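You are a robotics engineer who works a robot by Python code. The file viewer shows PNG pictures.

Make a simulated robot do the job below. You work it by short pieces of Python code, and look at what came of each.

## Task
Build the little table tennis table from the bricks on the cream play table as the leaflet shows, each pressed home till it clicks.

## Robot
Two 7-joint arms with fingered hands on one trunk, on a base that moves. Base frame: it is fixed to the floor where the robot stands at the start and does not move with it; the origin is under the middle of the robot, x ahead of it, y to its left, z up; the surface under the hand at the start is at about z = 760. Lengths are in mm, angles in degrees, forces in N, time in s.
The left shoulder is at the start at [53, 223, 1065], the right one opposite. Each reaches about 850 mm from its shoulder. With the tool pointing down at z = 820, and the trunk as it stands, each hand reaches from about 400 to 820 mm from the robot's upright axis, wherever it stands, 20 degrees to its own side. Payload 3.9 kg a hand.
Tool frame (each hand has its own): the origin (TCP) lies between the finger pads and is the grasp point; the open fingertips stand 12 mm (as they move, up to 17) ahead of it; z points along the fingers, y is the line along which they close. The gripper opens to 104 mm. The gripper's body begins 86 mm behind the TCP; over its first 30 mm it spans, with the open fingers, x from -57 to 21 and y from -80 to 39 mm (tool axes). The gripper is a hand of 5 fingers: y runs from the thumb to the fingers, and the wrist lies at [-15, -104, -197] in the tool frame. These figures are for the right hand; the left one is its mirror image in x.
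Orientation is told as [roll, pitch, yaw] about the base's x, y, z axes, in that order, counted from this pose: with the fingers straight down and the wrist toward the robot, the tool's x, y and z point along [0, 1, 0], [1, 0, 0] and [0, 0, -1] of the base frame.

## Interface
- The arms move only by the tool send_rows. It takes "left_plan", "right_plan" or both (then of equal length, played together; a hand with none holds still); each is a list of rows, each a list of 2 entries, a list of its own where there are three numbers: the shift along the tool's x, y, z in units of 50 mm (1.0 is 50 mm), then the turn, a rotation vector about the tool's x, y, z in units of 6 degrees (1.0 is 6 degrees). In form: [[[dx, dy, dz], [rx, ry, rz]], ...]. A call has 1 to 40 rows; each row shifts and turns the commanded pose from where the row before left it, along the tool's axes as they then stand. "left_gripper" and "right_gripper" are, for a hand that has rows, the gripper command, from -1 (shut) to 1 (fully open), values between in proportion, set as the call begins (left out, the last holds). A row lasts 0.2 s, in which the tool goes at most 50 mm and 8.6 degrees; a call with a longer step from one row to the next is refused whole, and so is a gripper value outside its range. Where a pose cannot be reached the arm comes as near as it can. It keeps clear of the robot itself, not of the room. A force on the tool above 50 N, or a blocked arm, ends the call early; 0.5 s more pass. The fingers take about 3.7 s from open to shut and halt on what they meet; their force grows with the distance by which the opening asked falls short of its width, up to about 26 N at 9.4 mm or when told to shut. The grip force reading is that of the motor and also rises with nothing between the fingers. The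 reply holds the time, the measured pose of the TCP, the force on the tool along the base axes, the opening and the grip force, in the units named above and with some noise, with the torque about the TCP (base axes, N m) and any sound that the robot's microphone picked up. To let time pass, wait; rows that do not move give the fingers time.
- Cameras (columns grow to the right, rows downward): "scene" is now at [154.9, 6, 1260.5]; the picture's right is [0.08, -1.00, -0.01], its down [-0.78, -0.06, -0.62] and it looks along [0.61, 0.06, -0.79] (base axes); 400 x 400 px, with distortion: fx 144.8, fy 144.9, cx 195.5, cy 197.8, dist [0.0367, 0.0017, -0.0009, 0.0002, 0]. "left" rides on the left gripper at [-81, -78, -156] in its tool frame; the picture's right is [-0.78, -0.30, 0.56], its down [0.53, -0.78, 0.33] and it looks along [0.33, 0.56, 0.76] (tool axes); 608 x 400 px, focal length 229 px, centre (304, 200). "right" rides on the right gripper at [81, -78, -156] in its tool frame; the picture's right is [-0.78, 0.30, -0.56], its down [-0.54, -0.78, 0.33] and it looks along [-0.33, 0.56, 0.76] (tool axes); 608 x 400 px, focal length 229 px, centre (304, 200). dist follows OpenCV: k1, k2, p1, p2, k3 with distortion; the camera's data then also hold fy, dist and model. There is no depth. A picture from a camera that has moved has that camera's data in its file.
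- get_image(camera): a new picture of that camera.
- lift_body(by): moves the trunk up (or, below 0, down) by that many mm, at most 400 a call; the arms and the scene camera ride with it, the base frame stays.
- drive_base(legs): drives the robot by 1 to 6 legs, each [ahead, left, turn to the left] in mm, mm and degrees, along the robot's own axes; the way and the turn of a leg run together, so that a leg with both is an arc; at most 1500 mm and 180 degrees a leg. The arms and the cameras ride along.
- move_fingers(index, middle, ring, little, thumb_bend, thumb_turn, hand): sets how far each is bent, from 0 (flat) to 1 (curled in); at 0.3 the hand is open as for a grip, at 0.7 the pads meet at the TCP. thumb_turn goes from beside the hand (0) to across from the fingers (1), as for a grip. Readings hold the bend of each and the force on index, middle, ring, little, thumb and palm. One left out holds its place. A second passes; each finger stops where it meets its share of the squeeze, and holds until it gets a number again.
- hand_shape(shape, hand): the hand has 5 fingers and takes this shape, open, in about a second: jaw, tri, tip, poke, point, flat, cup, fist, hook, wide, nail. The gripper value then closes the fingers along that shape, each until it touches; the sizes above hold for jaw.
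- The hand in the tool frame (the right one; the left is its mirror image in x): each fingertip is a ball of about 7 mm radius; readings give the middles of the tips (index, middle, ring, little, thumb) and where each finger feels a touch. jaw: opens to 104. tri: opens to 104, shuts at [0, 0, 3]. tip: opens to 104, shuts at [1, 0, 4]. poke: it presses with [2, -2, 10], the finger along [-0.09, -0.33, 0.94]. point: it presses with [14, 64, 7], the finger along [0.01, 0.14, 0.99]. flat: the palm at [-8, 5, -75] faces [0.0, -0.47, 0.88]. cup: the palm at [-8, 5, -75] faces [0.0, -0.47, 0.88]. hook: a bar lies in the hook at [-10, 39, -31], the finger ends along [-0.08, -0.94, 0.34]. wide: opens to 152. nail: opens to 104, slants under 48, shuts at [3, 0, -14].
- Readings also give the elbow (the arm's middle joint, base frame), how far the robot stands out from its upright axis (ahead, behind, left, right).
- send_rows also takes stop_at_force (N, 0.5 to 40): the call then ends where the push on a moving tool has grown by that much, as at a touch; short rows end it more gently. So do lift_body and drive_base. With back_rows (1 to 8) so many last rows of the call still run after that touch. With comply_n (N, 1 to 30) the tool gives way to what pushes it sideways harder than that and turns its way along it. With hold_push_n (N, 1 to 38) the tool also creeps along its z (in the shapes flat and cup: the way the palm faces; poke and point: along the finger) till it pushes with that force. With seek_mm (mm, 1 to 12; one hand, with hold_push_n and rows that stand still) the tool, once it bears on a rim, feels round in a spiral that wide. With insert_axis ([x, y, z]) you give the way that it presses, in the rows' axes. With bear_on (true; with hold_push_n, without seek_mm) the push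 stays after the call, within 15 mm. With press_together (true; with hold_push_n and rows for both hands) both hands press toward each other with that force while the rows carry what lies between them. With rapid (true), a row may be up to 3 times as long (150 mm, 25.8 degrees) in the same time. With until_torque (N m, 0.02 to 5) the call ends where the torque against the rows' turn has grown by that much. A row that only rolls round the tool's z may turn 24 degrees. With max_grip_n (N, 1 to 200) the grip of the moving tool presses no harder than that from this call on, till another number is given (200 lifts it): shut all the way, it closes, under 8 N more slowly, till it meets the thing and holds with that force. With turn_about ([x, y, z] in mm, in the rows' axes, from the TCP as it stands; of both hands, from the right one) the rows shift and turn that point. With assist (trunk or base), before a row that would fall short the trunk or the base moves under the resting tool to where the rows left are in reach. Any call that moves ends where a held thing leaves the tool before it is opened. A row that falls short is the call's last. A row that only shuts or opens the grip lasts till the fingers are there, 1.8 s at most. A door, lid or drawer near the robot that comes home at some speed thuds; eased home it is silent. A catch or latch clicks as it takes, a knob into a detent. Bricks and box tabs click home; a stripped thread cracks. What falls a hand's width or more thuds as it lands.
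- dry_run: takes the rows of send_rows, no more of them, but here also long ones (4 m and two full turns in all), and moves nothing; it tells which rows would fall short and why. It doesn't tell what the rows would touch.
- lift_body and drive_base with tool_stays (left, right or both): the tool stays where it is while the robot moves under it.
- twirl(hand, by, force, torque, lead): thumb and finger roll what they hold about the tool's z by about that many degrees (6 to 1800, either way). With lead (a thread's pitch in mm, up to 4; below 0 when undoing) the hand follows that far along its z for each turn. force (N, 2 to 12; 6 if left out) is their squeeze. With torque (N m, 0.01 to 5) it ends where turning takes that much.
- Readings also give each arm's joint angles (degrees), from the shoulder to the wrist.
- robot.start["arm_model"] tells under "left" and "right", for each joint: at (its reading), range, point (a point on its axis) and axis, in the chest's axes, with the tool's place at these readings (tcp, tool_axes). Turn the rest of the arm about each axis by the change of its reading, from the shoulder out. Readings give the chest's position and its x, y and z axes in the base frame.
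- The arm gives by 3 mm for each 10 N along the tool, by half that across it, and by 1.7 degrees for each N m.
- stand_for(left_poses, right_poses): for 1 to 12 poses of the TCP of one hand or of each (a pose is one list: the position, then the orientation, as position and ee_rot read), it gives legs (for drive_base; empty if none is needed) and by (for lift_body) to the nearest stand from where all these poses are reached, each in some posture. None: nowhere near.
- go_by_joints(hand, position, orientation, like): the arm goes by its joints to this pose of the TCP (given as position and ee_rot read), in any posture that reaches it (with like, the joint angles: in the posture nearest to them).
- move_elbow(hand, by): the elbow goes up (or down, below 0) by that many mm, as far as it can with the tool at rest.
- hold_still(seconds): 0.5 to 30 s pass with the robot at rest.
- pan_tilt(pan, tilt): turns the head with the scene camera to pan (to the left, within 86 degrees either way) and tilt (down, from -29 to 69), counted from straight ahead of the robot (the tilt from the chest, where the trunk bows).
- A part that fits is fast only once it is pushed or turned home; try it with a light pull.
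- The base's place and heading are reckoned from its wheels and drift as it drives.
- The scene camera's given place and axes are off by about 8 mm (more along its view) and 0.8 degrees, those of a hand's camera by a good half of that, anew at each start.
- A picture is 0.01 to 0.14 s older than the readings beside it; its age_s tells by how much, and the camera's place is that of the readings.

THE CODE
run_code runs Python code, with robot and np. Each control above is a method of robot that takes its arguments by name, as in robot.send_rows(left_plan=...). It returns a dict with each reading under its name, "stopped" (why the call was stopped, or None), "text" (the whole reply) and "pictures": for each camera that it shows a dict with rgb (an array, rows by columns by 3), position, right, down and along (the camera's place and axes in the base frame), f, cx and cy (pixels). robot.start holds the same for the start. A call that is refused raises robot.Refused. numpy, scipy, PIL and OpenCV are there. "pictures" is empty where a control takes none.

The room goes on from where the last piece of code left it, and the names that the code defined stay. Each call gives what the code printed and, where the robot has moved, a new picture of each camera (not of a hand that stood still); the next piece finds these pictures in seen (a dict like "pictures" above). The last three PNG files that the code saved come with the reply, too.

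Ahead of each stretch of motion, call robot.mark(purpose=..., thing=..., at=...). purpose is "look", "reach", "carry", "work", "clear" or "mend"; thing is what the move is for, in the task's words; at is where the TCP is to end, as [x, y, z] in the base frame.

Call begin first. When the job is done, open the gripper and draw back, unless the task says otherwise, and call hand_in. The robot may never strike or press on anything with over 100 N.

Request:
begin()

```text
The code runs in /workdir/runs/start0.
time_s: 0.0
left_position: [623.1, 76.5, 1066.1]
left_ee_rot: [0.2, 0.1, 0.0]
left_ft_force: [0.0, 0.4, -0.8]
left_ft_torque: [0.01, 0.03, -0.04]
left_finger_gap: 103.6
left_gripper_force: 0.0
left_shape: jaw
left_bend: [0.3, 0.3, 0.3, 0.3, 0.3, 0.97]
left_finger forces: [0.0, 0.1, 0.0, 0.0, 0.0, 0.1]
left_fingertips: [[-6.4, 57.5, 3.0], [11.3, 58.8, 3.8], [27.4, 60.0, -0.2], [43.5, 57.3, -18.9], [-0.5, -58.9, 2.0]]
left_joint angles: [95.3, 10.2, -42.7, 75.5, 39.2, -108.0, 39.3]
left_elbow: [376.9, 266.8, 1059.5]
right_position: [410.5, -292.0, 1006.4]
right_ee_rot: [0.1, 0.1, 0.0]
right_ft_force: [0.3, -0.2, 0.5]
right_ft_torque: [-0.01, 0.0, 0.0]
right_finger_gap: 103.7
right_gripper_force: 0.1
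right_shape: jaw
right_bend: [0.3, 0.3, 0.3, 0.3, 0.3, 0.97]
right_finger forces: [0.1, 0.0, 0.1, 0.1, 0.0, 0.0]
right_fingertips: [[5.3, 57.5, 3.0], [-11.2, 58.8, 4.6], [-27.9, 59.3, 0.2], [-43.4, 56.6, -18.4], [0.2, -58.9, 1.6]]
right_joint angles: [7.7, 121.5, 17.7, 130.6, 94.6, -56.1, 54.4]
right_elbow: [73.8, -500.7, 1240.7]
trunk travel left (down, up): [-187.0, 204.0]
robot x, y, heading: [-1.6, 2.5, -0.3]
stands out: [700.0, 419.0, 343.0, 581.0]
chest position: [15.0, -1.4, 1069.3]
chest axes: [[0.9887, 0.0002, -0.15], [0.0, 1.0, 0.0013], [0.15, -0.0013, 0.9887]]
head pan, tilt: [4.9, 43.3]
at 0 s; pictures: scene, right, left
```

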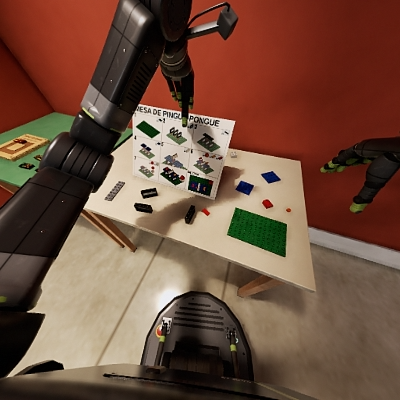

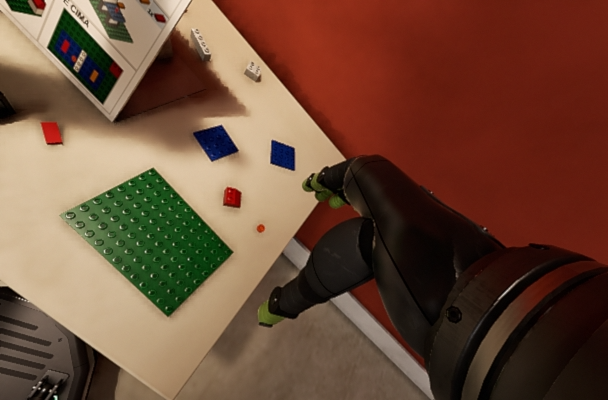

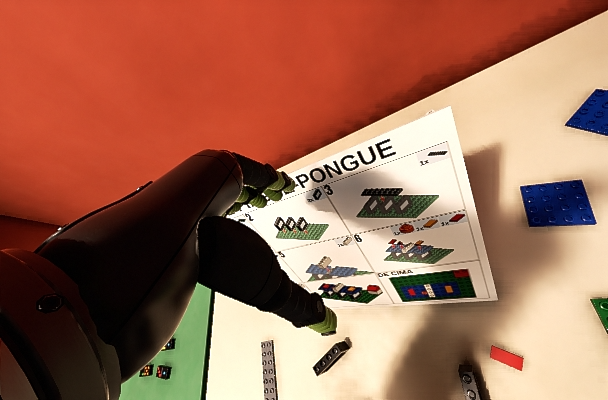

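```python
from PIL import Image
import cv2
print(robot.start.keys())
P=robot.start['pictures']
for k,v in P.items():
    print(k,{a:(b if a!='rgb' else b.shape) for a,b in v.items()})
def save(img,name,s=1,box=None):
    im=Image.fromarray(np.asarray(img).astype(np.uint8))
    if box: im=im.crop(box)
    im=im.resize((int(im.width*s),int(im.height*s)),Image.LANCZOS)
    im.save(name)
save(P['scene']['rgb'],'a.png',5,(90,90,320,300))
save(P['left']['rgb'],'b.png',4,(240,100,520,330))
save(P['right']['rgb'],'c.png',3,(0,0,350,330))
print(robot.start['arm_model'])
```

```text
dict_keys(['stopped', 'text', 'time_s', 'left_position', 'left_ee_rot', 'left_ft_force', 'left_ft_torque', 'left_finger_gap', 'left_gripper_force', 'left_shape', 'left_bend', 'left_finger forces', 'left_fingertips', 'left_joint angles', 'left_elbow', 'right_position', 'right_ee_rot', 'right_ft_force', 'right_ft_torque', 'right_finger_gap', 'right_gripper_force', 'right_shape', 'right_bend', 'right_finger forces', 'right_fingertips', 'right_joint angles', 'right_elbow', 'trunk travel left (down, up)', 'robot x, y, heading', 'stands out', 'chest position', 'chest axes', 'head pan, tilt', 'pictures', 'arm_model'])
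scene {'position': array([ 154.9,    6. , 1260.5]), 'right': array([ 0.0839, -0.9964, -0.014 ]), 'down': array([-0.7846, -0.0574, -0.6173]), 'along': array([ 0.6143,  0.0628, -0.7866]), 'f': 144.8, 'cx': 195.5, 'cy': 197.8, 'fy': 144.9, 'dist': array([ 0.0367,  0.0017, -0.0009,  0.0002,  0.    ]), 'model': 'radial', 'age_s': 0.033, 'rgb': (400, 400, 3)}
right {'position': array([ 333.3, -211.9, 1162.5]), 'right': array([ 0.296 , -0.7761,  0.5568]), 'down': array([-0.7769, -0.5348, -0.3323]), 'along': array([ 0.5557, -0.3342, -0.7612]), 'f': 229.0, 'cx': 304.0, 'cy': 200.0, 'age_s': 0.028, 'rgb': (400, 608, 3)}
left {'position': array([ 547.1,   -6.8, 1220.7]), 'right': array([-0.2974, -0.7755, -0.5569]), 'down': array([-0.7773,  0.5354, -0.3306]), 'along': array([ 0.5545,  0.3346, -0.762 ]), 'f': 229.0, 'cx': 304.0, 'cy': 200.0, 'age_s': 0.017, 'rgb': (400, 608, 3)}
{'left': {'at': [95.26, 10.16, -42.71, 75.51, 39.2, -107.96, 39.31], 'range': [[-66.0, 170.0], [-23.0, 147.0], [-147.0, 147.0], [2.0, 144.0], [-164.0, 164.0], [-115.0, 115.0], [-172.0, 172.0]], 'point': [[38.2, 154.9, 0.2], [38.2, 224.4, 0.1], [134.6, 241.7, 9.1], [360.3, 268.8, 45.0], [407.5, 217.4, 114.9], [468.0, 93.7, 267.7], [507.3, 93.6, 229.2]], 'axis': [[-0.0002, -1.0, 0.0013], [-0.0932, 0.0013, 0.9956], [-0.9801, -0.1762, -0.0915], [0.1921, -0.7241, -0.6624], [-0.2941, 0.6014, -0.7428], [-0.4429, -0.7745, -0.4517], [-0.715, 0.0012, 0.6991]], 'slides': [False, False, False, False, False, False, False], 'tcp': [600.9, 78.4, 88.4], 'tool_axes': [[0.0001, 1.0, -0.0016], [0.9886, 0.0002, 0.1503], [0.1503, -0.0016, -0.9886]]}, 'right': {'at': [7.72, 121.55, 17.7, 130.59, 94.6, -56.14, 54.41], 'range': [[-66.0, 170.0], [-23.0, 147.0], [-147.0, 147.0], [2.0, 144.0], [-164.0, 164.0], [-115.0, 115.0], [-172.0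, 172.0]], 'point': [[38.2, -152.2, 0.6], [38.2, -221.7, 0.7], [31.1, -305.4, 51.8], [33.0, -497.4, 178.6], [115.0, -443.0, 187.2], [266.4, -304.2, 178.0], [305.7, -304.2, 139.5]], 'axis': [[-0.0002, -1.0, 0.0013], [-0.9907, 0.0, -0.136], [-0.0713, -0.8515, 0.5194], [-0.4115, 0.4995, 0.7624], [0.7364, 0.675, -0.0448], [0.5683, -0.5813, 0.5824], [0.7151, -0.0012, -0.699]], 'slides': [False, False, False, False, False, False, False], 'tcp': [399.3, -289.5, -1.3], 'tool_axes': [[0.0002, 1.0, -0.0015], [0.9886, 0.0, 0.1505], [0.1505, -0.0015, -0.9886]]}}
at 0 s; pictures: a.png, b.png, c.png
```

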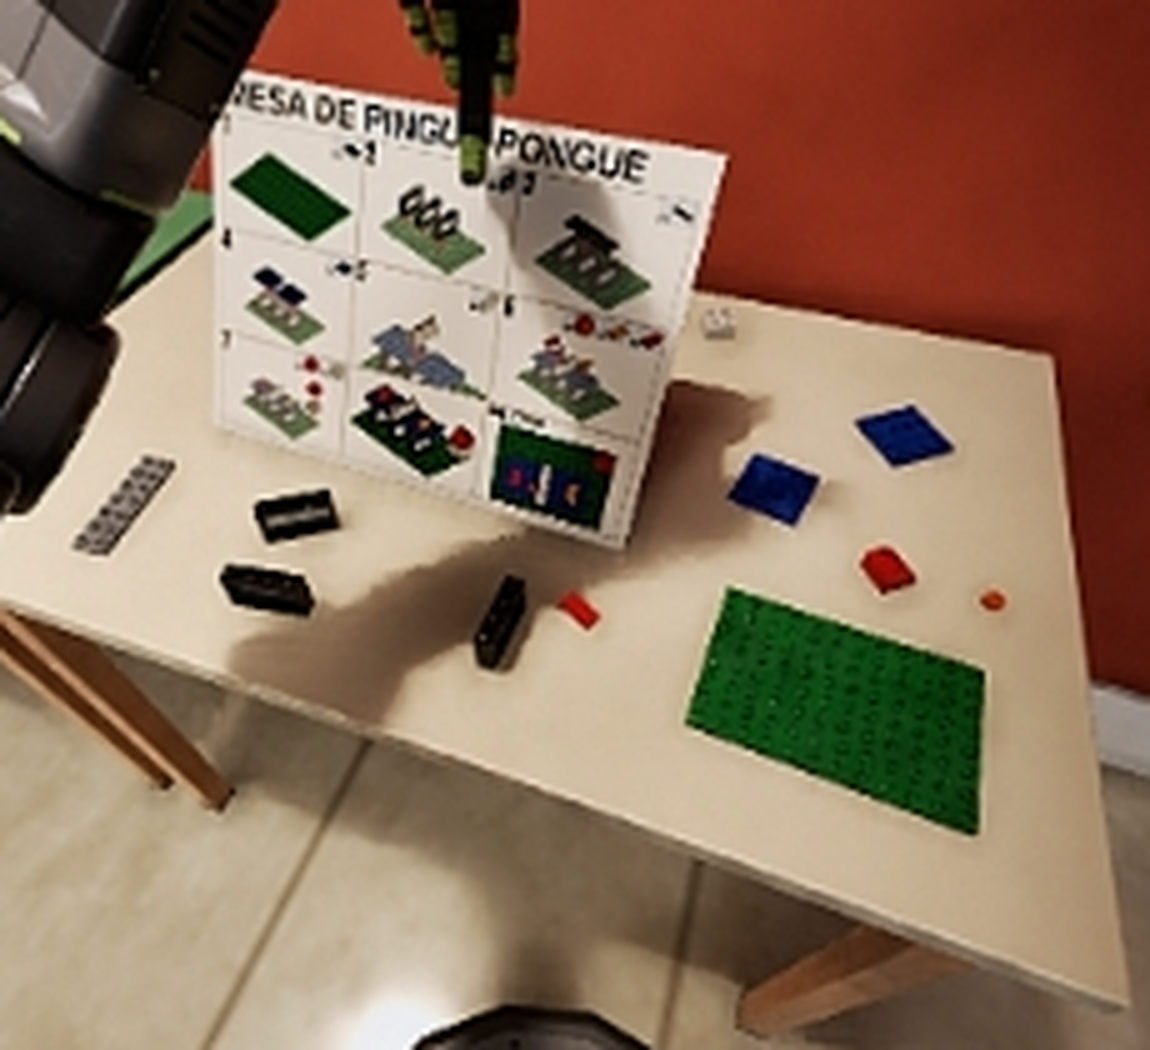

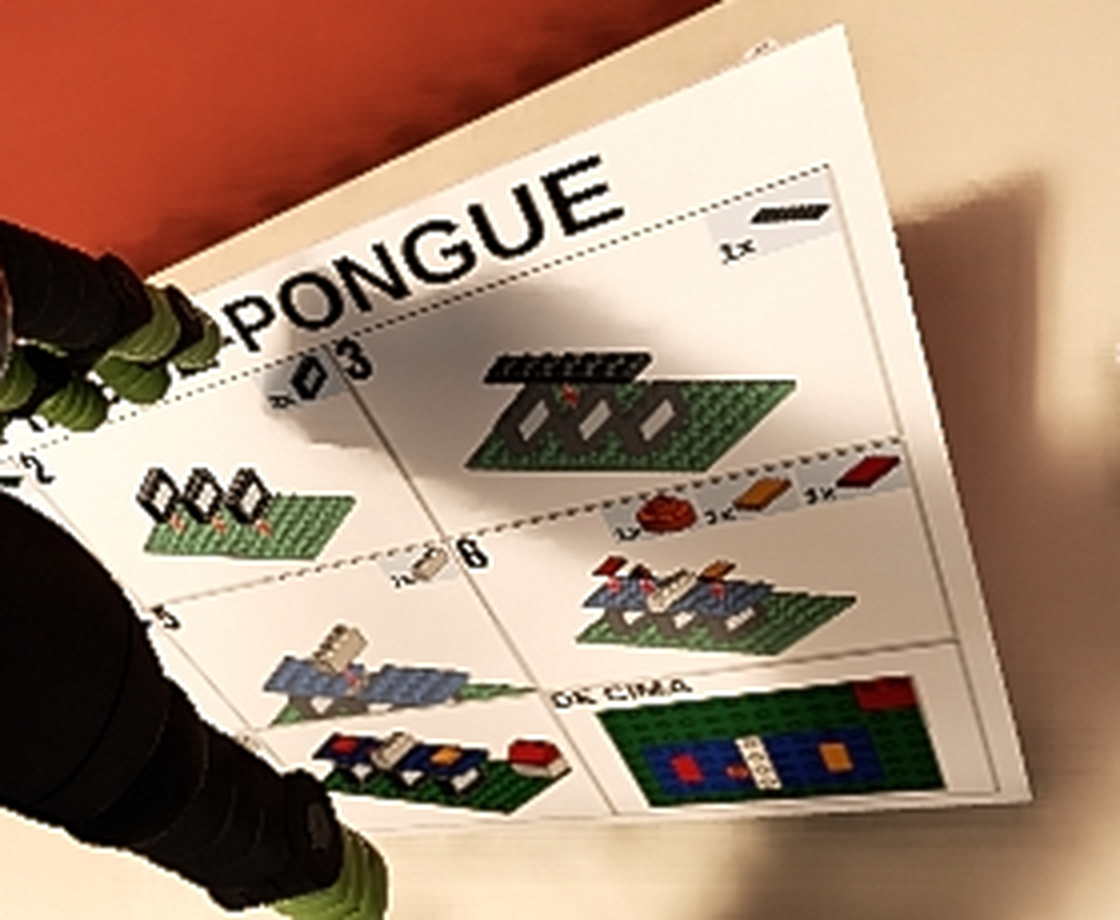

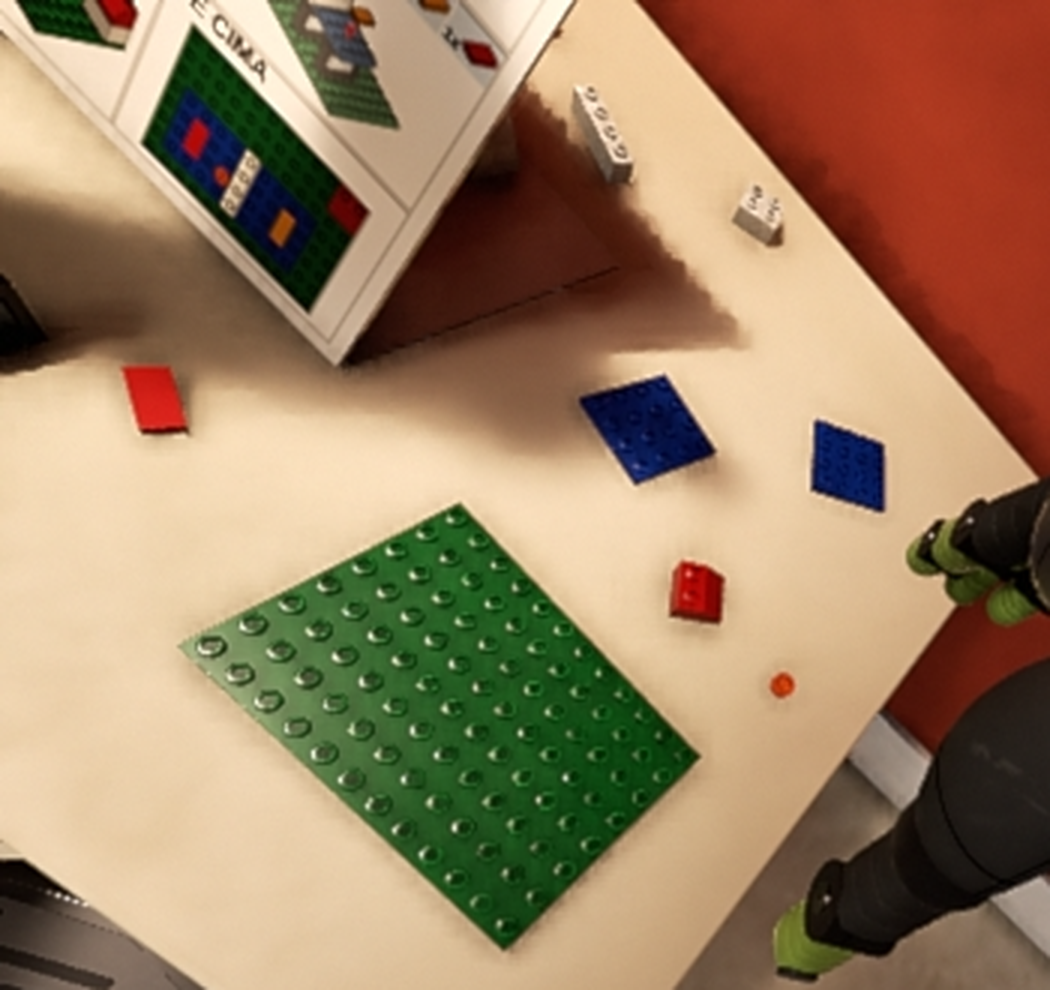

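```python
from scipy.spatial.transform import Rotation as Rot
def ray(c,u,v):
    if 'dist' in c:
        K=np.array([[c['f'],0,c['cx']],[0,c.get('fy',c['f']),c['cy']],[0,0,1]])
        p=cv2.undistortPointsIter(np.array([[[u,v]]],float),K,np.array(c['dist']),None,None,(cv2.TERM_CRITERIA_COUNT,50,0))[0,0]
    else:
        p=[(u-c['cx'])/c['f'],(v-c['cy'])/c['f']]
    d=p[0]*np.array(c['right'])+p[1]*np.array(c['down'])+np.array(c['along'])
    return d/np.linalg.norm(d)
def bp(c,u,v,z=760):
    d=ray(c,u,v);o=np.array(c['position']);return o+d*(z-o[2])/d[2]
def proj(c,X):
    X=np.asarray(X,float);D=X-np.array(c['position'])
    z=D@c['along'];x=D@c['right']/z;y=D@c['down']/z
    if 'dist' in c:
        k1,k2,p1,p2,k3=c['dist'];r2=x*x+y*y;k=1+k1*r2+k2*r2*r2+k3*r2**3
        x,y=x*k+2*p1*x*y+p2*(r2+2*x*x),y*k+p1*(r2+2*y*y)+2*p2*x*y
    return np.stack([c['cx']+c['f']*x,c['cy']+c.get('fy',c['f'])*y],-1)
def tri(obs):
    A=np.zeros((3,3));b=np.zeros(3)
    for c,u,v in obs:
        d=ray(c,u,v);M=np.eye(3)-np.outer(d,d);A+=M;b+=M@c['position']
    X=np.linalg.solve(A,b)
    return X,[np.round(proj(c,X)-[u,v],1) for c,u,v in obs]
def ortho(c,x0,x1,y0,y1,z=760,s=2):
    xs=np.arange(x1,x0,-1/s);ys=np.arange(y1,y0,-1/s)
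    X,Y=np.meshgrid(xs,ys,indexing='ij')
    uv=proj(c,np.stack([X,Y,np.full_like(X,z)],-1)).astype(np.float32)
    return cv2.remap(np.asarray(c['rgb']).astype(np.uint8),uv[...,0],uv[...,1],cv2.INTER_CUBIC)
np.set_printoptions(precision=2,suppress=True,linewidth=160)
S,Rr,L=P['scene'],P['right'],P['left']
sc=lambda x,y:(90+x/5-.5,90+y/5-.5); rc=lambda x,y:(x/3-.5,y/3-.5); lc=lambda x,y:(240+x/4-.5,100+y/4-.5)
for a,b in [((728,588),(461,503)),((986,670),(700,757)),((976,835),(507,950)),((686,721),(178,648)),((626,548),(337,365)),((993,600),(782,685))]:
    print(tri([(S,*sc(*a)),(Rr,*rc(*b))]),bp(S,*sc(*a)),bp(Rr,*rc(*b)))
print('leaf top right',tri([(S,*sc(727,156)),(L,*lc(843,25))]))
print('leaf bot right',tri([(S,*sc(626,548)),(L,*lc(1031,800))]))
print('leaf bl',bp(S,*sc(216,430)))
print('table',bp(S,*sc(1053,356)),bp(S,*sc(1128,1003)),bp(S,*sc(0,595)))
save(ortho(S,200,900,-450,550,s=1.2),'a.png')
save(ortho(Rr,200,900,-450,150,s=1.5),'b.png')
save(ortho(L,200,900,-450,550,s=1.2),'c.png')
```

```text
(array([ 504.67, -119.84,  767.72]), [array([-0.1, -0.3]), array([-0.1,  0.7])]) [ 508.83 -122.19  760.  ] [ 509.21 -117.39  760.  ]
(array([ 441.  , -295.44,  776.28]), [array([-0.7, -0.7]), array([0.2, 1.8])]) [ 448.   -307.14  760.  ] [ 448.08 -297.25  760.  ]
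(array([ 326.3 , -260.62,  762.54]), [array([-1. , -0.9]), array([0.4, 2.7])]) [ 324.56 -264.36  760.  ] [ 328.97 -258.65  760.  ]
(array([385.94, -80.25, 766.19]), [array([-0.1, -0.3]), array([-0.1,  0.8])]) [387.89 -81.81 760.  ] [387.62 -77.57 760.  ]
(array([534.13, -36.81, 773.43]), [array([0., 0.]), array([-0. , -0.1])]) [544.69 -37.96 760.  ] [540.96 -30.83 760.  ]
(array([ 503.48, -319.56,  776.21]), [array([-0.4, -0.5]), array([0.1, 1.1])]) [ 513.04 -331.35  760.  ] [ 512.63 -322.99  760.  ]
leaf top right (array([ 683.12,  -82.2 , 1025.5 ]), [array([ 0.1, -0. ]), array([-0.4,  0.4])])
leaf bot right (array([535.9 , -36.13, 771.27]), [array([-0.2, -0. ]), array([ 0.6, -0.2])])
leaf bl [663.74 370.85 760.  ]
table [ 832.84 -482.77  760.  ] [ 239.47 -319.33  760.  ] [457.57 477.77 760.  ]
at 0 s; pictures: a.png, b.png, c.png
```

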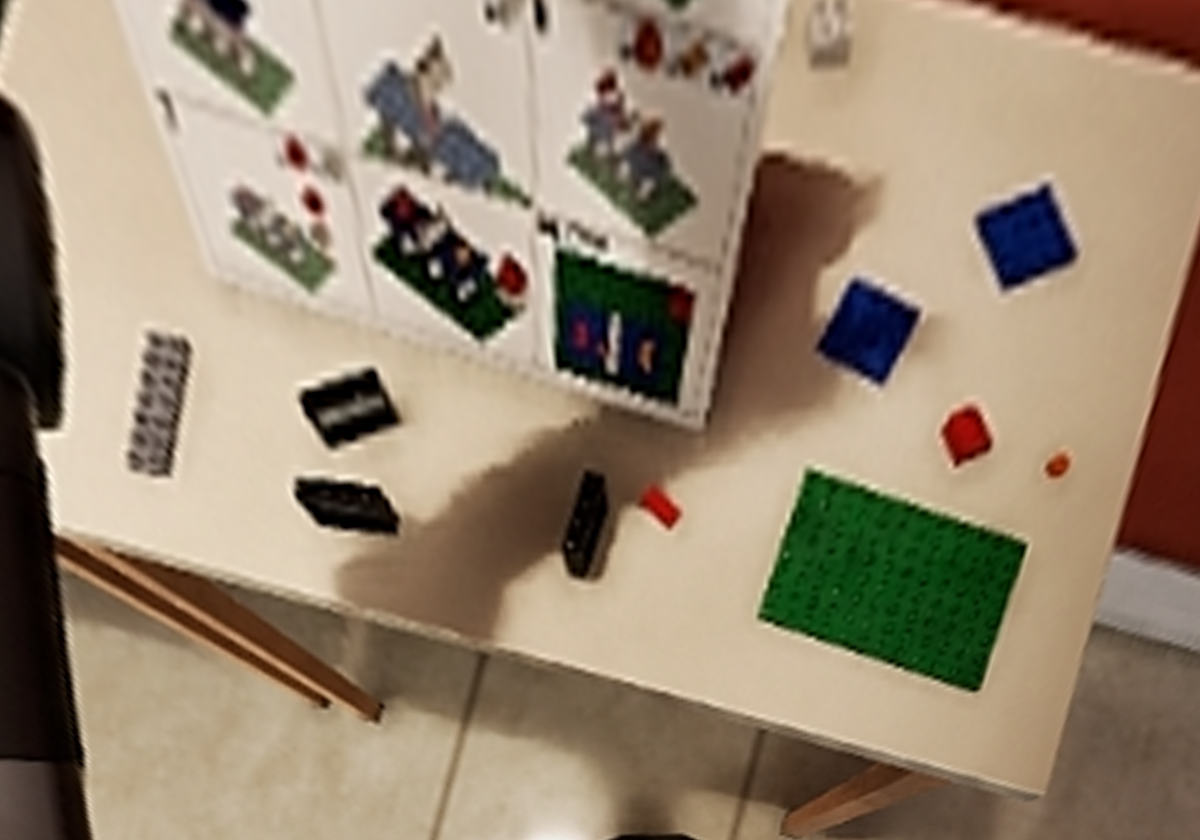

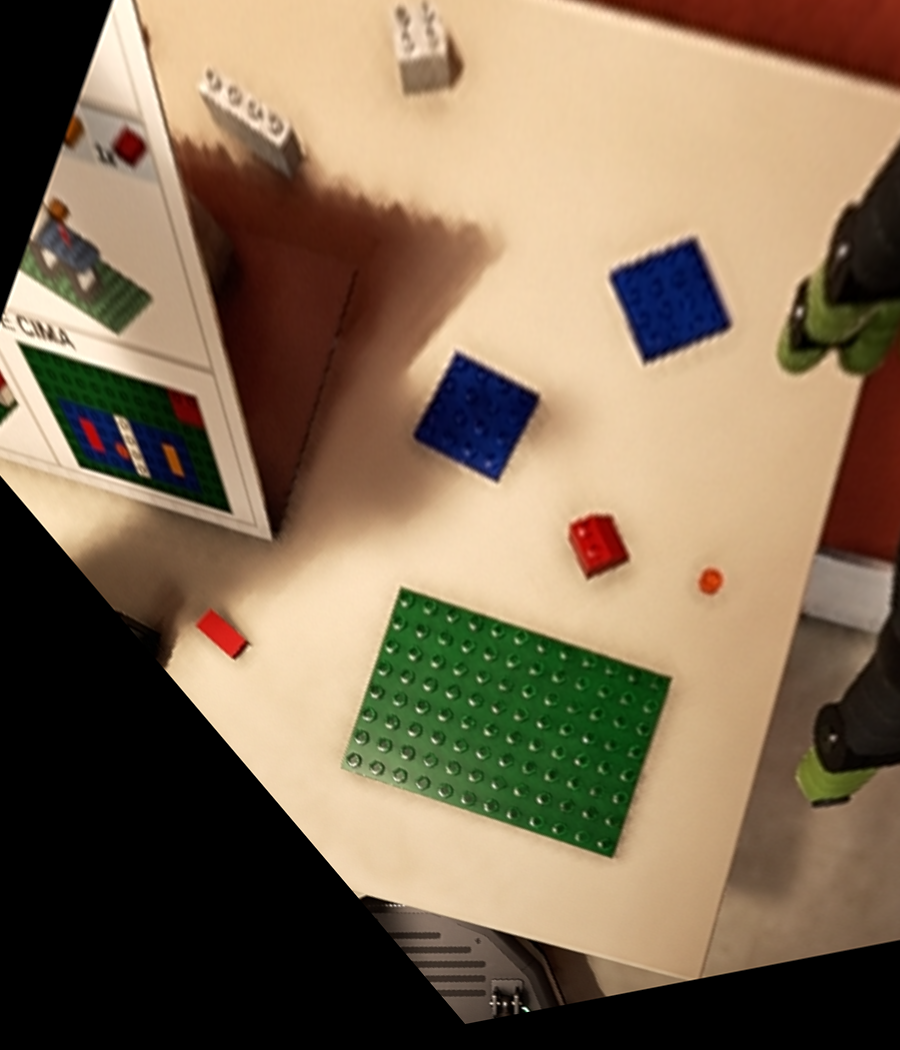

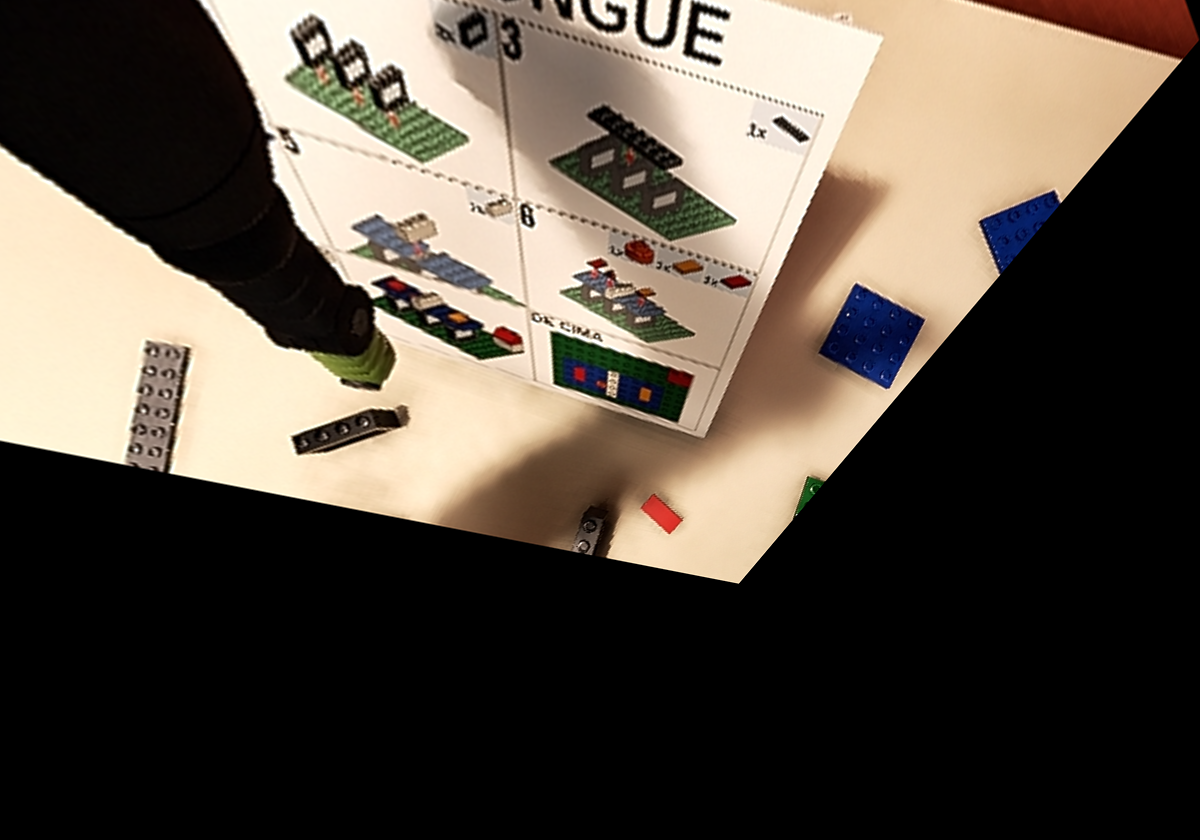

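```python
def grab(cam,n=1):
    acc=None;pos=[]
    for i in range(n):
        r=robot.get_image(camera=cam);c=dict(r['pictures'][cam])
        acc=c['rgb'].astype(float) if acc is None else acc+c['rgb']
        pos.append([c['position'],c['right'],c['down'],c['along']])
    m=np.mean(pos,0)
    c['rgb']=acc/n;c['position'],c['right'],c['down'],c['along']=m
    c['r']=r
    return c
R0=grab('right',4);L0=grab('left',4);S0=grab('scene',4)
print(R0['r']['text'])
BR=np.array([538,-35,764.]);TR=np.array([683,-82,1025.]);ex=np.array([-0.3,-0.954,0]);ey=(TR-BR)/np.linalg.norm(TR-BR)
BL=BR-ex*420
def leaf(c,a0=0,a1=420,b0=0,b1=300,s=3):
    A,B=np.meshgrid(np.arange(a0,a1,1/s),np.arange(b1,b0,-1/s))
    uv=proj(c,BL+A[...,None]*ex+B[...,None]*ey).astype(np.float32)
    return cv2.remap(np.clip(c['rgb'],0,255).astype(np.uint8),uv[...,0],uv[...,1],cv2.INTER_CUBIC)
def gam(i,g=0.6): return (255*(np.clip(i,0,255)/255.)**g).astype(np.uint8)
save(gam(leaf(S0)),'a.png');save(gam(leaf(L0)),'b.png');save(gam(leaf(R0,200,430,-10,150,s=6)),'c.png')
```

```text
taken
at 0 s; pictures: a.png, b.png, c.png
```

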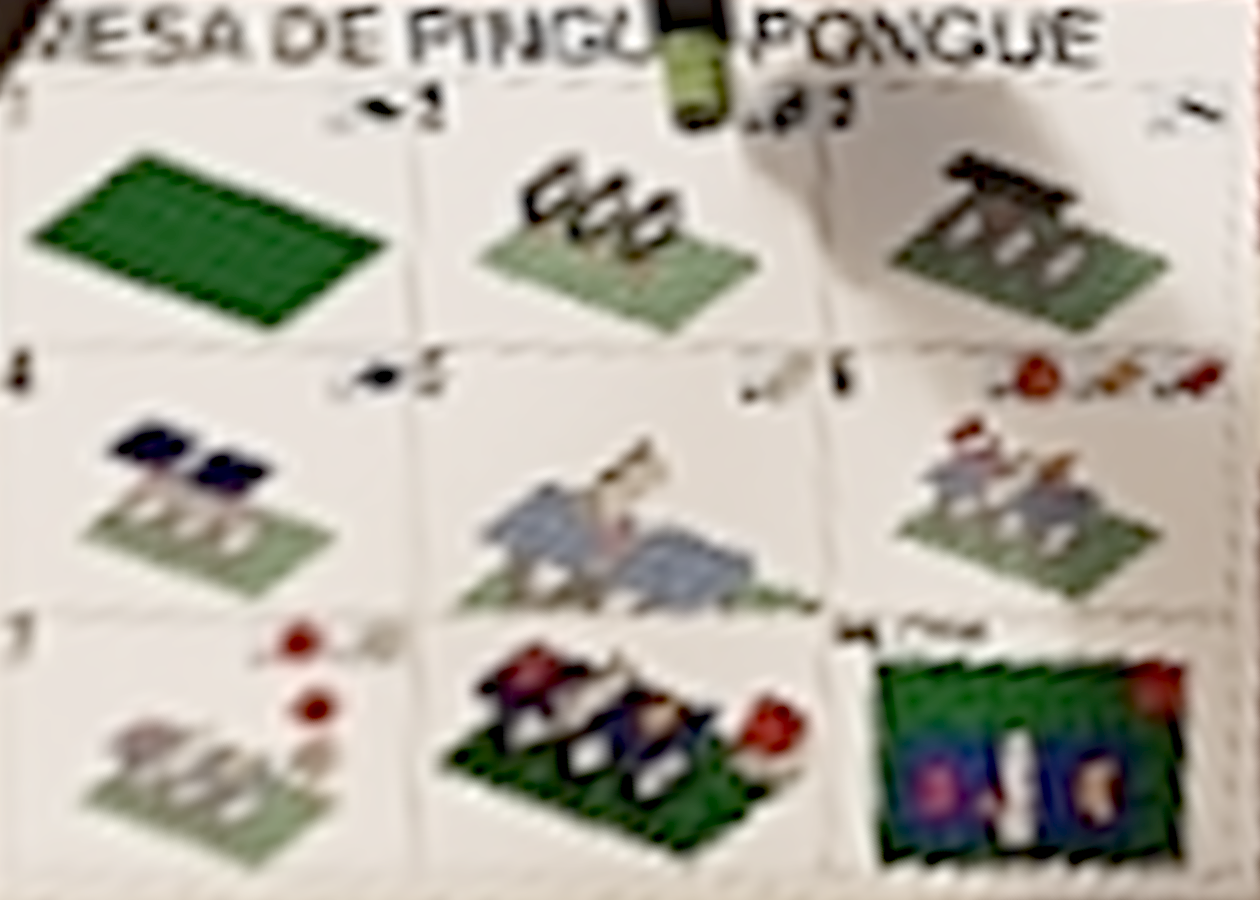

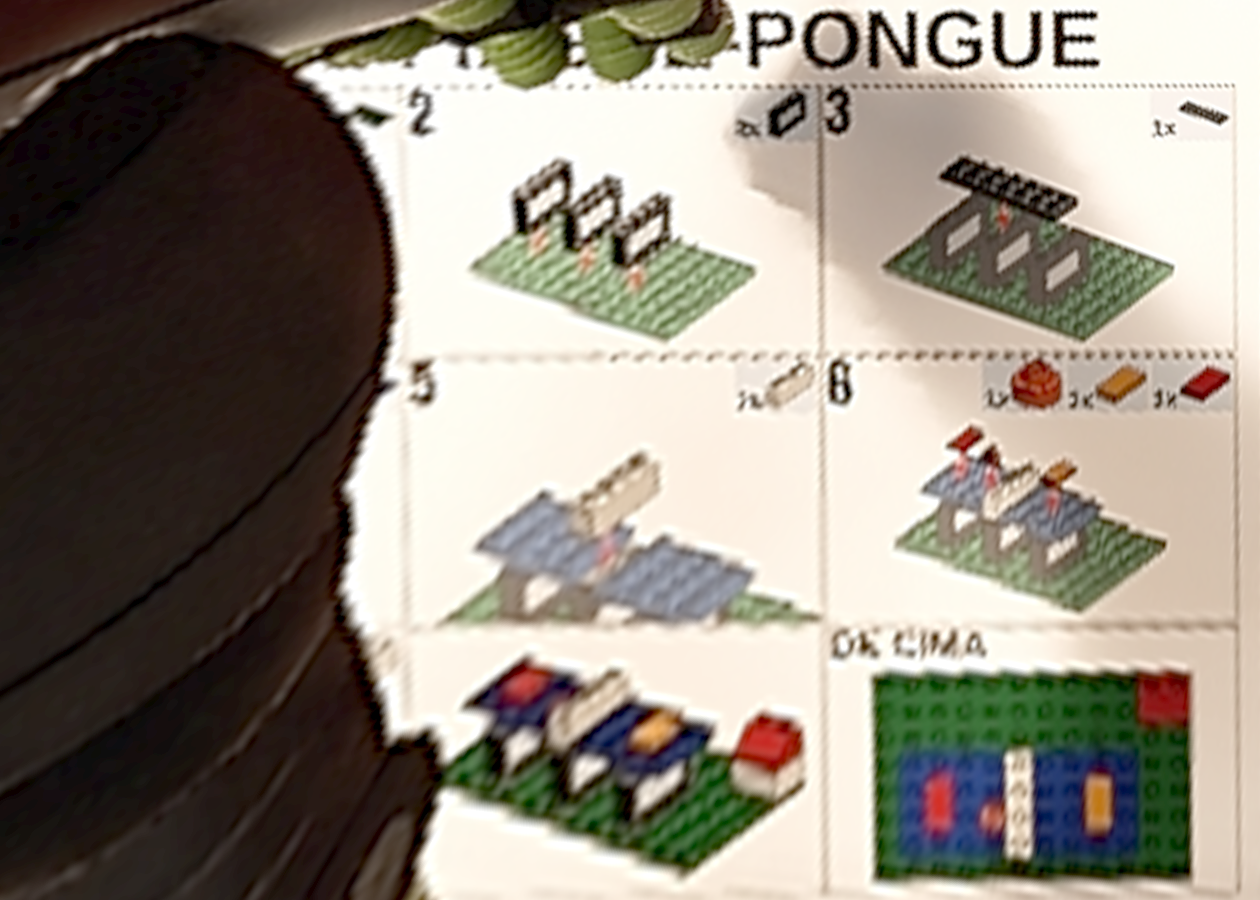

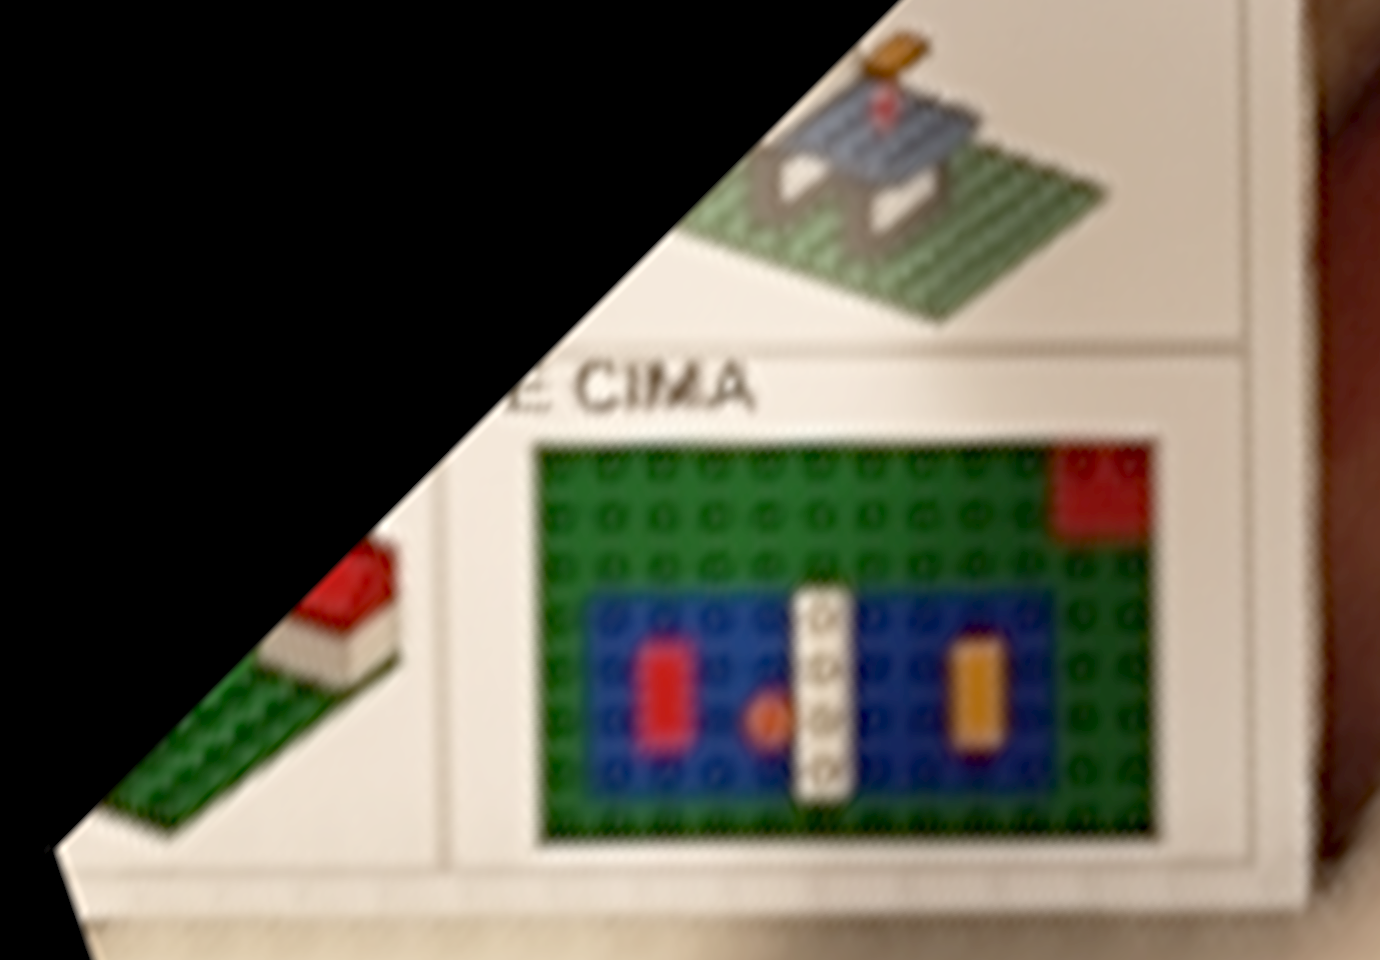

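```python
from PIL import ImageDraw
def view(c,box,s=8,g=0.6,lines=None,pts=None,name=None,grid=10):
    x0,y0,x1,y1=[int(round(b)) for b in box]
    im=Image.fromarray(gam(c['rgb'],g)).crop((x0,y0,x1,y1)).resize(((x1-x0)*s,(y1-y0)*s),Image.BICUBIC)
    d=ImageDraw.Draw(im)
    f=lambda p:((p[0]-x0+.5)*s,(p[1]-y0+.5)*s)
    if grid:
        for x in range((x0//grid+1)*grid,x1,grid):
            X=f((x,0))[0];d.line([(X,0),(X,7)],fill=(0,255,255));d.text((X+2,7),str(x),fill=(0,160,255))
        for y in range((y0//grid+1)*grid,y1,grid):
            Y=f((0,y))[1];d.line([(0,Y),(7,Y)],fill=(0,255,255));d.text((9,Y-5),str(y),fill=(0,160,255))
    for l in (lines or []):
        d.line([f(p) for p in proj(c,l)],fill=(0,255,255),width=1)
    if pts is not None:
        for p in pts:
            p=np.asarray(p)
            X,Y=f(proj(c,p) if len(p)==3 else p);d.ellipse([X-2,Y-2,X+2,Y+2],fill=(255,0,255))
    if name: im.save(name)
    return im
view(L0,(250,325,400,400),8,name='a.png');view(S0,(95,170,220,235),10,name='b.png');view(L0,(440,330,540,400),8,name='c.png')
```

```text
at 0 s; pictures: a.png, b.png, c.png
```

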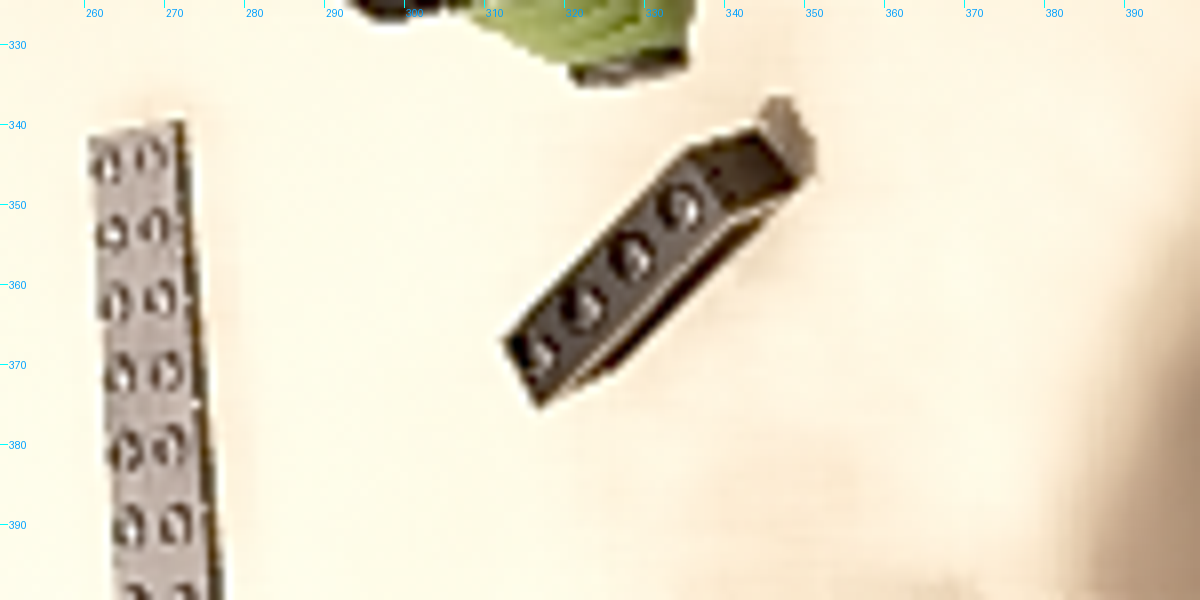

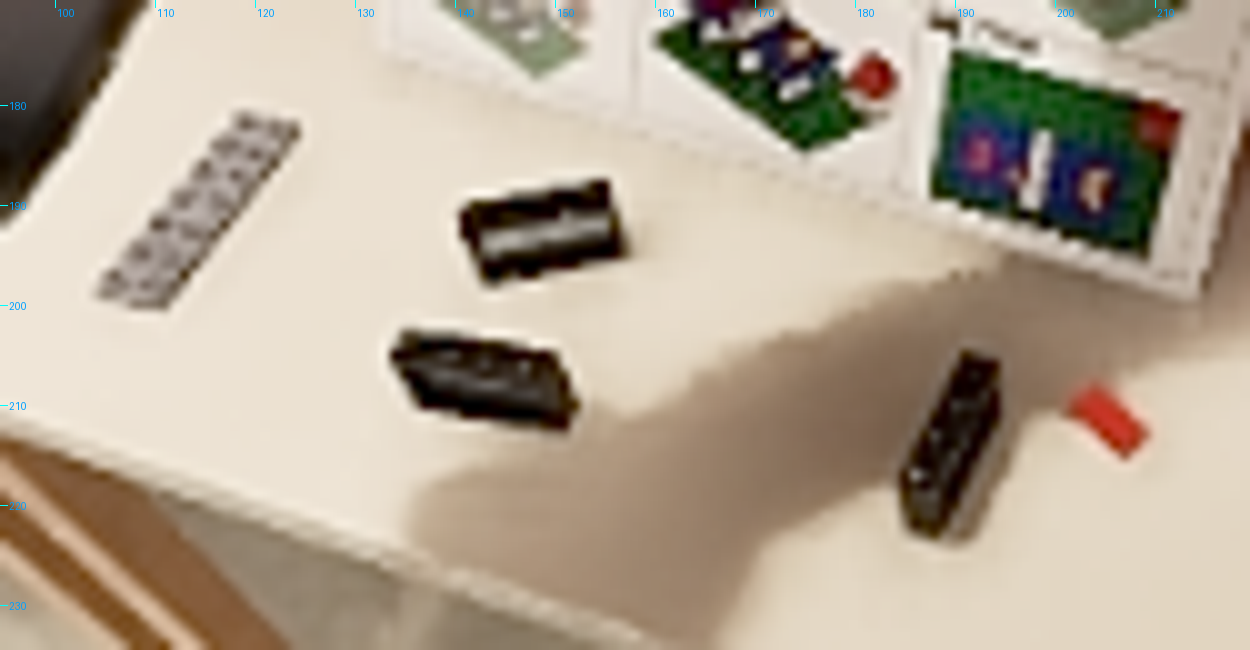

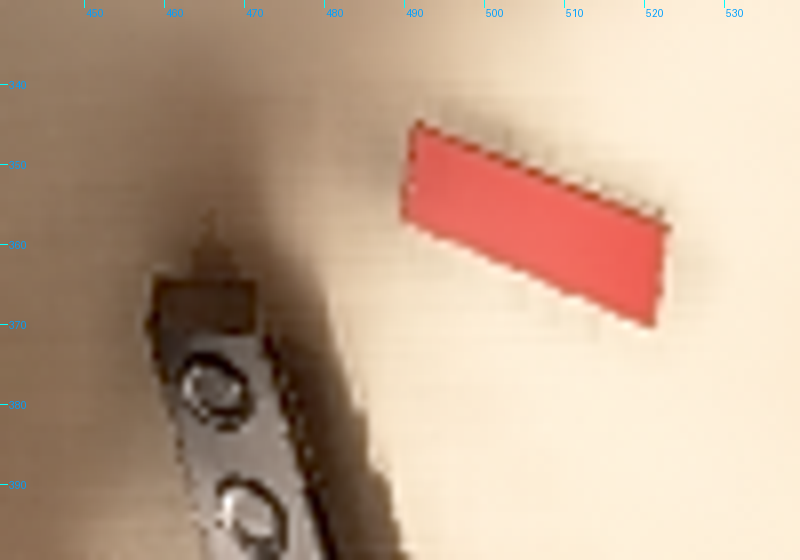

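```python
from scipy.spatial.transform import Slerp
RB=np.array([[0,1,0],[1,0,0],[0,0,-1.]]).T
def Rm(rpy):
    if np.isscalar(rpy): rpy=[0,0,rpy]
    rpy=np.asarray(rpy,float)
    if rpy.shape==(3,3): return rpy
    return Rot.from_euler('xyz',rpy,degrees=True).as_matrix()@RB
def rpy(R): return Rot.from_matrix(R@RB.T).as_euler('xyz',degrees=True)
ST=dict(robot.start);LOG=[]
def upd(r):
    ST.update({k:v for k,v in r.items() if k!='pictures'});LOG.append({k:v for k,v in r.items() if k!='pictures'});return r
def pose(h): return np.array(ST[h+'_position'],float),Rm(ST[h+'_ee_rot'])
def rows_of(poses):
    rows=[]
    for (p0,Ra),(p1,Rb) in zip(poses[:-1],poses[1:]):
        rows.append([(Ra.T@(p1-p0)/50).tolist(),(np.degrees(Rot.from_matrix(Ra.T@Rb).as_rotvec())/6).tolist()])
    return rows
def path(start,wps,v=40,w=8,blend=25,n=None,ease=True):
    W=[(np.array(start[0],float),Rm(start[1]))]+[(np.array(p,float),Rm(r)) for p,r in wps]
    cost=[max(np.linalg.norm(b[0]-a[0])/v,np.degrees(Rot.from_matrix(a[1].T@b[1]).magnitude())/w,1e-3) for a,b in zip(W[:-1],W[1:])]
    T=np.r_[0,np.cumsum(cost)];Ps=np.array([a[0] for a in W]);sl=Slerp(T,Rot.from_matrix([a[1] for a in W]))
    lin=lambda t:np.array([np.interp(t,T,Ps[:,k]) for k in range(3)])
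    def at(t):
        for i in range(1,len(W)-1):
            a=min(.5,blend/max(np.linalg.norm(Ps[i]-Ps[i-1]),1e-6))*cost[i-1];b=min(.5,blend/max(np.linalg.norm(Ps[i+1]-Ps[i]),1e-6))*cost[i]
            if T[i]-a<t<T[i]+b:
                s=(t-T[i]+a)/(2*a) if t<T[i] else .5+(t-T[i])/(2*b)
                return (1-s)**2*lin(T[i]-a)+2*s*(1-s)*Ps[i]+s*s*lin(T[i]+b)
        return lin(t)
    N=int(np.ceil(T[-1]-1e-9))
    if ease and N>=2: N+=1
    if n: N=max(n,N)
    wt=np.ones(N)
    if ease and N>=3: wt[0]=.55;wt[-1]=.45
    ts=np.minimum(np.r_[0,np.cumsum(wt)]/wt.sum()*T[-1],T[-1])
    return [(at(t),sl(t).as_matrix()) for t in ts]
Z=[[0,0,0],[0,0,0]]
def show(h,r=None):
    r=r or ST
    print('t',r['time_s'],'stopped',r['stopped'],'| pos',r[h+'_position'],'rot',r[h+'_ee_rot'],'F',r[h+'_ft_force'],'T',r[h+'_ft_torque'],'gap',r[h+'_finger_gap'],'gf',r[h+'_gripper_force'],'ff',r.get(h+'_finger forces'))
    ex_=[l for l in r['text'].split('\n') if not l.startswith(('left_','right_','time_s','trunk travel','robot x','stands out','chest ','head pan'))]
    if ex_: print('   >>',' | '.join(ex_))
def go(h,wps,grip=None,v=40,w=8,blend=25,still=0,n=None,ease=True,**kw):
    rows=rows_of(path(pose(h),wps,v,w,blend,n,ease))+[Z]*still
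    a={h+'_plan':rows}
    if grip is not None: a[h+'_gripper']=grip
    r=upd(robot.send_rows(**a,**kw));show(h,r);return r
def dry(h,wps):
    rows=rows_of([pose(h)]+[(np.array(p,float),Rm(r)) for p,r in wps])
    r=robot.dry_run(**{h+'_plan':rows});print(r['text']);return r
G=lambda mm:float(np.clip(mm/52-1,-1,1))
zt=762
for nm,a,b in [('B',(141.3,190.5),(155,188.5)),('C',(134,204),(150.3,206.5)),('A',(192.3,205),(186.5,218))]:
    p,q=bp(S0,*a,zt+38),bp(S0,*b,zt+38);print(nm,(p+q)/2,np.degrees(np.arctan2(*(p-q)[[1,0]])),np.linalg.norm(p-q))
p,q=bp(L0,314.5,371,zt+38),bp(L0,338,347,zt+38);print('B left',(p+q)/2,np.degrees(np.arctan2(*(p-q)[[1,0]])),np.linalg.norm(p-q))
dry('left',[([543,240,940],20),([543,240,788],20),([520,200,860],0),([430,-110,850],-108.5),([425,-130,792],-108.5),([425,-130,850],-108.5),([470,245,850],-15),([470,245,788],-15),([470,245,850],-15),([395,-222,850],-108.5),([395,-222,792],-108.5)])
dry('left',[([543,240,940],20),([560,412,850],-98),([560,412,770],-98),([560,412,850],-98),([410,-177,850],-18.5),([410,-177,810],-18.5)])
dry('right',[([410,-177,850],-18.5),([410,-177,810],-18.5),([410,-177,850],71.5),([425,-130,792],71.5),([455,60,850],78),([455,60,788],78)])
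```

```text
B [544.4  246.66 800.  ] 105.71560460382568 56.75155737955484
C [462.61 247.   800.  ] 84.00952969411976 67.15509276509349
A [448.52  59.93 800.  ] -14.61062087359984 61.22617833689261
B left [541.32 247.39 800.  ] 108.94830820010404 63.505068079387854
every row is in reach
left fingertips at the last pose, as now bent (base frame): [[371.0, -276.0, 791.0], [387.0, -282.0, 790.0], [403.0, -289.0, 794.0], [418.0, -290.0, 813.0], [414.0, -167.0, 791.0]]
every row is in reach
left fingertips at the last pose, as now bent (base frame): [[463.0, -202.0, 809.0], [469.0, -186.0, 808.0], [476.0, -170.0, 812.0], [478.0, -155.0, 831.0], [354.0, -159.0, 809.0]]
right hand would fall short: row 5, 6 (row 5: joint 2, 7 at its end (1 is at the shoulder); short by 92.0 mm and 3.0 degrees; another posture of the arm reaches the last pose; with assist the robot looks for a place from which the rows are in reach)
right fingertips at the last pose, as now bent (base frame): [[461.0, 118.0, 786.0], [478.0, 116.0, 785.0], [494.0, 112.0, 789.0], [509.0, 107.0, 808.0], [443.0, 3.0, 787.0]]
at 0 s; pictures: scene
```

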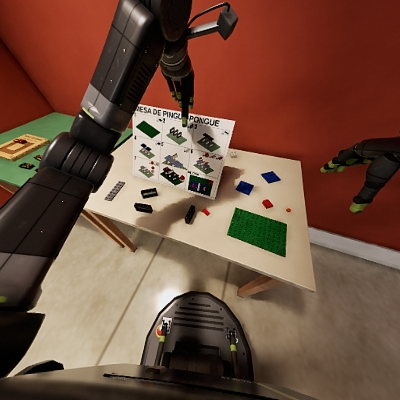

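```python
robot.mark(purpose='reach',thing='black frame brick (first leg)',at=[542,247,788])
r=upd(robot.hand_shape(shape='tri',hand='left'));show('left');print(r['left_fingertips'],r['left_bend'])
r=go('left',[([542,240,945],19)],grip=G(50))
print(r['text'])
L1=grab('left',4);S1=grab('scene',4)
save(gam(leaf(L1,0,420,0,300,s=3.5),.8),'a.png')
save(gam(leaf(L1,130,420,170,280,s=5),.8),'b.png')
view(S1,(40,90,330,300),5,g=.9,name='c.png')
```

```text
t 0.9 stopped None | pos [623.0, 76.3, 1066.0] rot [0.2, 0.1, 0.0] F [0.1, 0.0, 0.2] T [0.02, -0.03, 0.0] gap 101.7 gf 0.2 ff [0.0, 0.0, 0.0, 0.0, 0.1, 0.1]
[[-8.6, 58.5, 3.0], [8.5, 59.7, 4.2], [25.0, -8.2, -49.8], [36.8, -7.7, -56.1], [-0.5, -58.9, 2.0]] [0.31, 0.3, 0.92, 0.92, 0.3, 0.97]
t 3.6 stopped None | pos [541.8, 241.2, 943.3] rot [-0.2, -0.1, 18.8] F [-0.4, -0.7, 0.1] T [-0.01, 0.03, -0.01] gap 49.4 gf 0.1 ff [0.1, 0.0, 0.0, 0.1, 0.1, 0.0]
   >> left joints allow a turn about the tool's z of: [210.0, -130.0]
time_s: 3.6
left_position: [541.8, 241.2, 943.3]
left_ee_rot: [-0.2, -0.1, 18.8]
left_ft_force: [-0.4, -0.7, 0.1]
left_ft_torque: [-0.01, 0.03, -0.01]
left_finger_gap: 49.4
left_gripper_force: 0.1
left_shape: tri
left_bend: [0.51, 0.51, 0.95, 0.96, 0.5, 1.0]
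left_finger forces: [0.1, 0.0, 0.0, 0.1, 0.1, 0.0]
left_fingertips: [[-8.4, 31.9, 3.9], [9.3, 32.2, 3.7], [25.1, -6.9, -55.6], [36.5, -7.7, -61.3], [-0.2, -31.5, 2.9]]
left_joint angles: [83.6, 46.8, -55.8, 110.6, 50.6, -103.4, 66.3]
left_elbow: [285.8, 448.6, 1013.9]
right_position: [410.7, -291.3, 1006.4]
right_ee_rot: [0.1, 0.1, 0.0]
right_ft_force: [-0.3, 0.0, -0.2]
right_ft_torque: [-0.01, -0.01, 0.06]
right_finger_gap: 103.7
right_gripper_force: 0.1
right_shape: jaw
right_bend: [0.3, 0.3, 0.3, 0.3, 0.3, 0.97]
right_finger forces: [0.0, 0.1, 0.0, 0.0, 0.1, 0.1]
right_fingertips: [[5.3, 57.5, 3.0], [-11.2, 58.8, 4.6], [-27.9, 59.3, 0.2], [-43.4, 56.6, -18.4], [0.2, -58.9, 1.6]]
right_joint angles: [7.6, 121.5, 17.7, 130.4, 94.6, -56.1, 54.3]
right_elbow: [72.5, -498.1, 1239.7]
left joints allow a turn about the tool's z of: [210.0, -130.0]
trunk travel left (down, up): [-187.0, 204.0]
robot x, y, heading: [-1.6, 2.5, -0.3]
stands out: [605.0, 420.0, 528.0, 580.0]
chest position: [13.1, -0.5, 1068.7]
chest axes: [[0.9888, 0.0001, -0.1495], [0.0, 1.0, 0.0003], [0.1495, -0.0003, 0.9888]]
head pan, tilt: [4.9, 43.3]
at 4 s; pictures: scene, left, a.png, b.png, c.png
```

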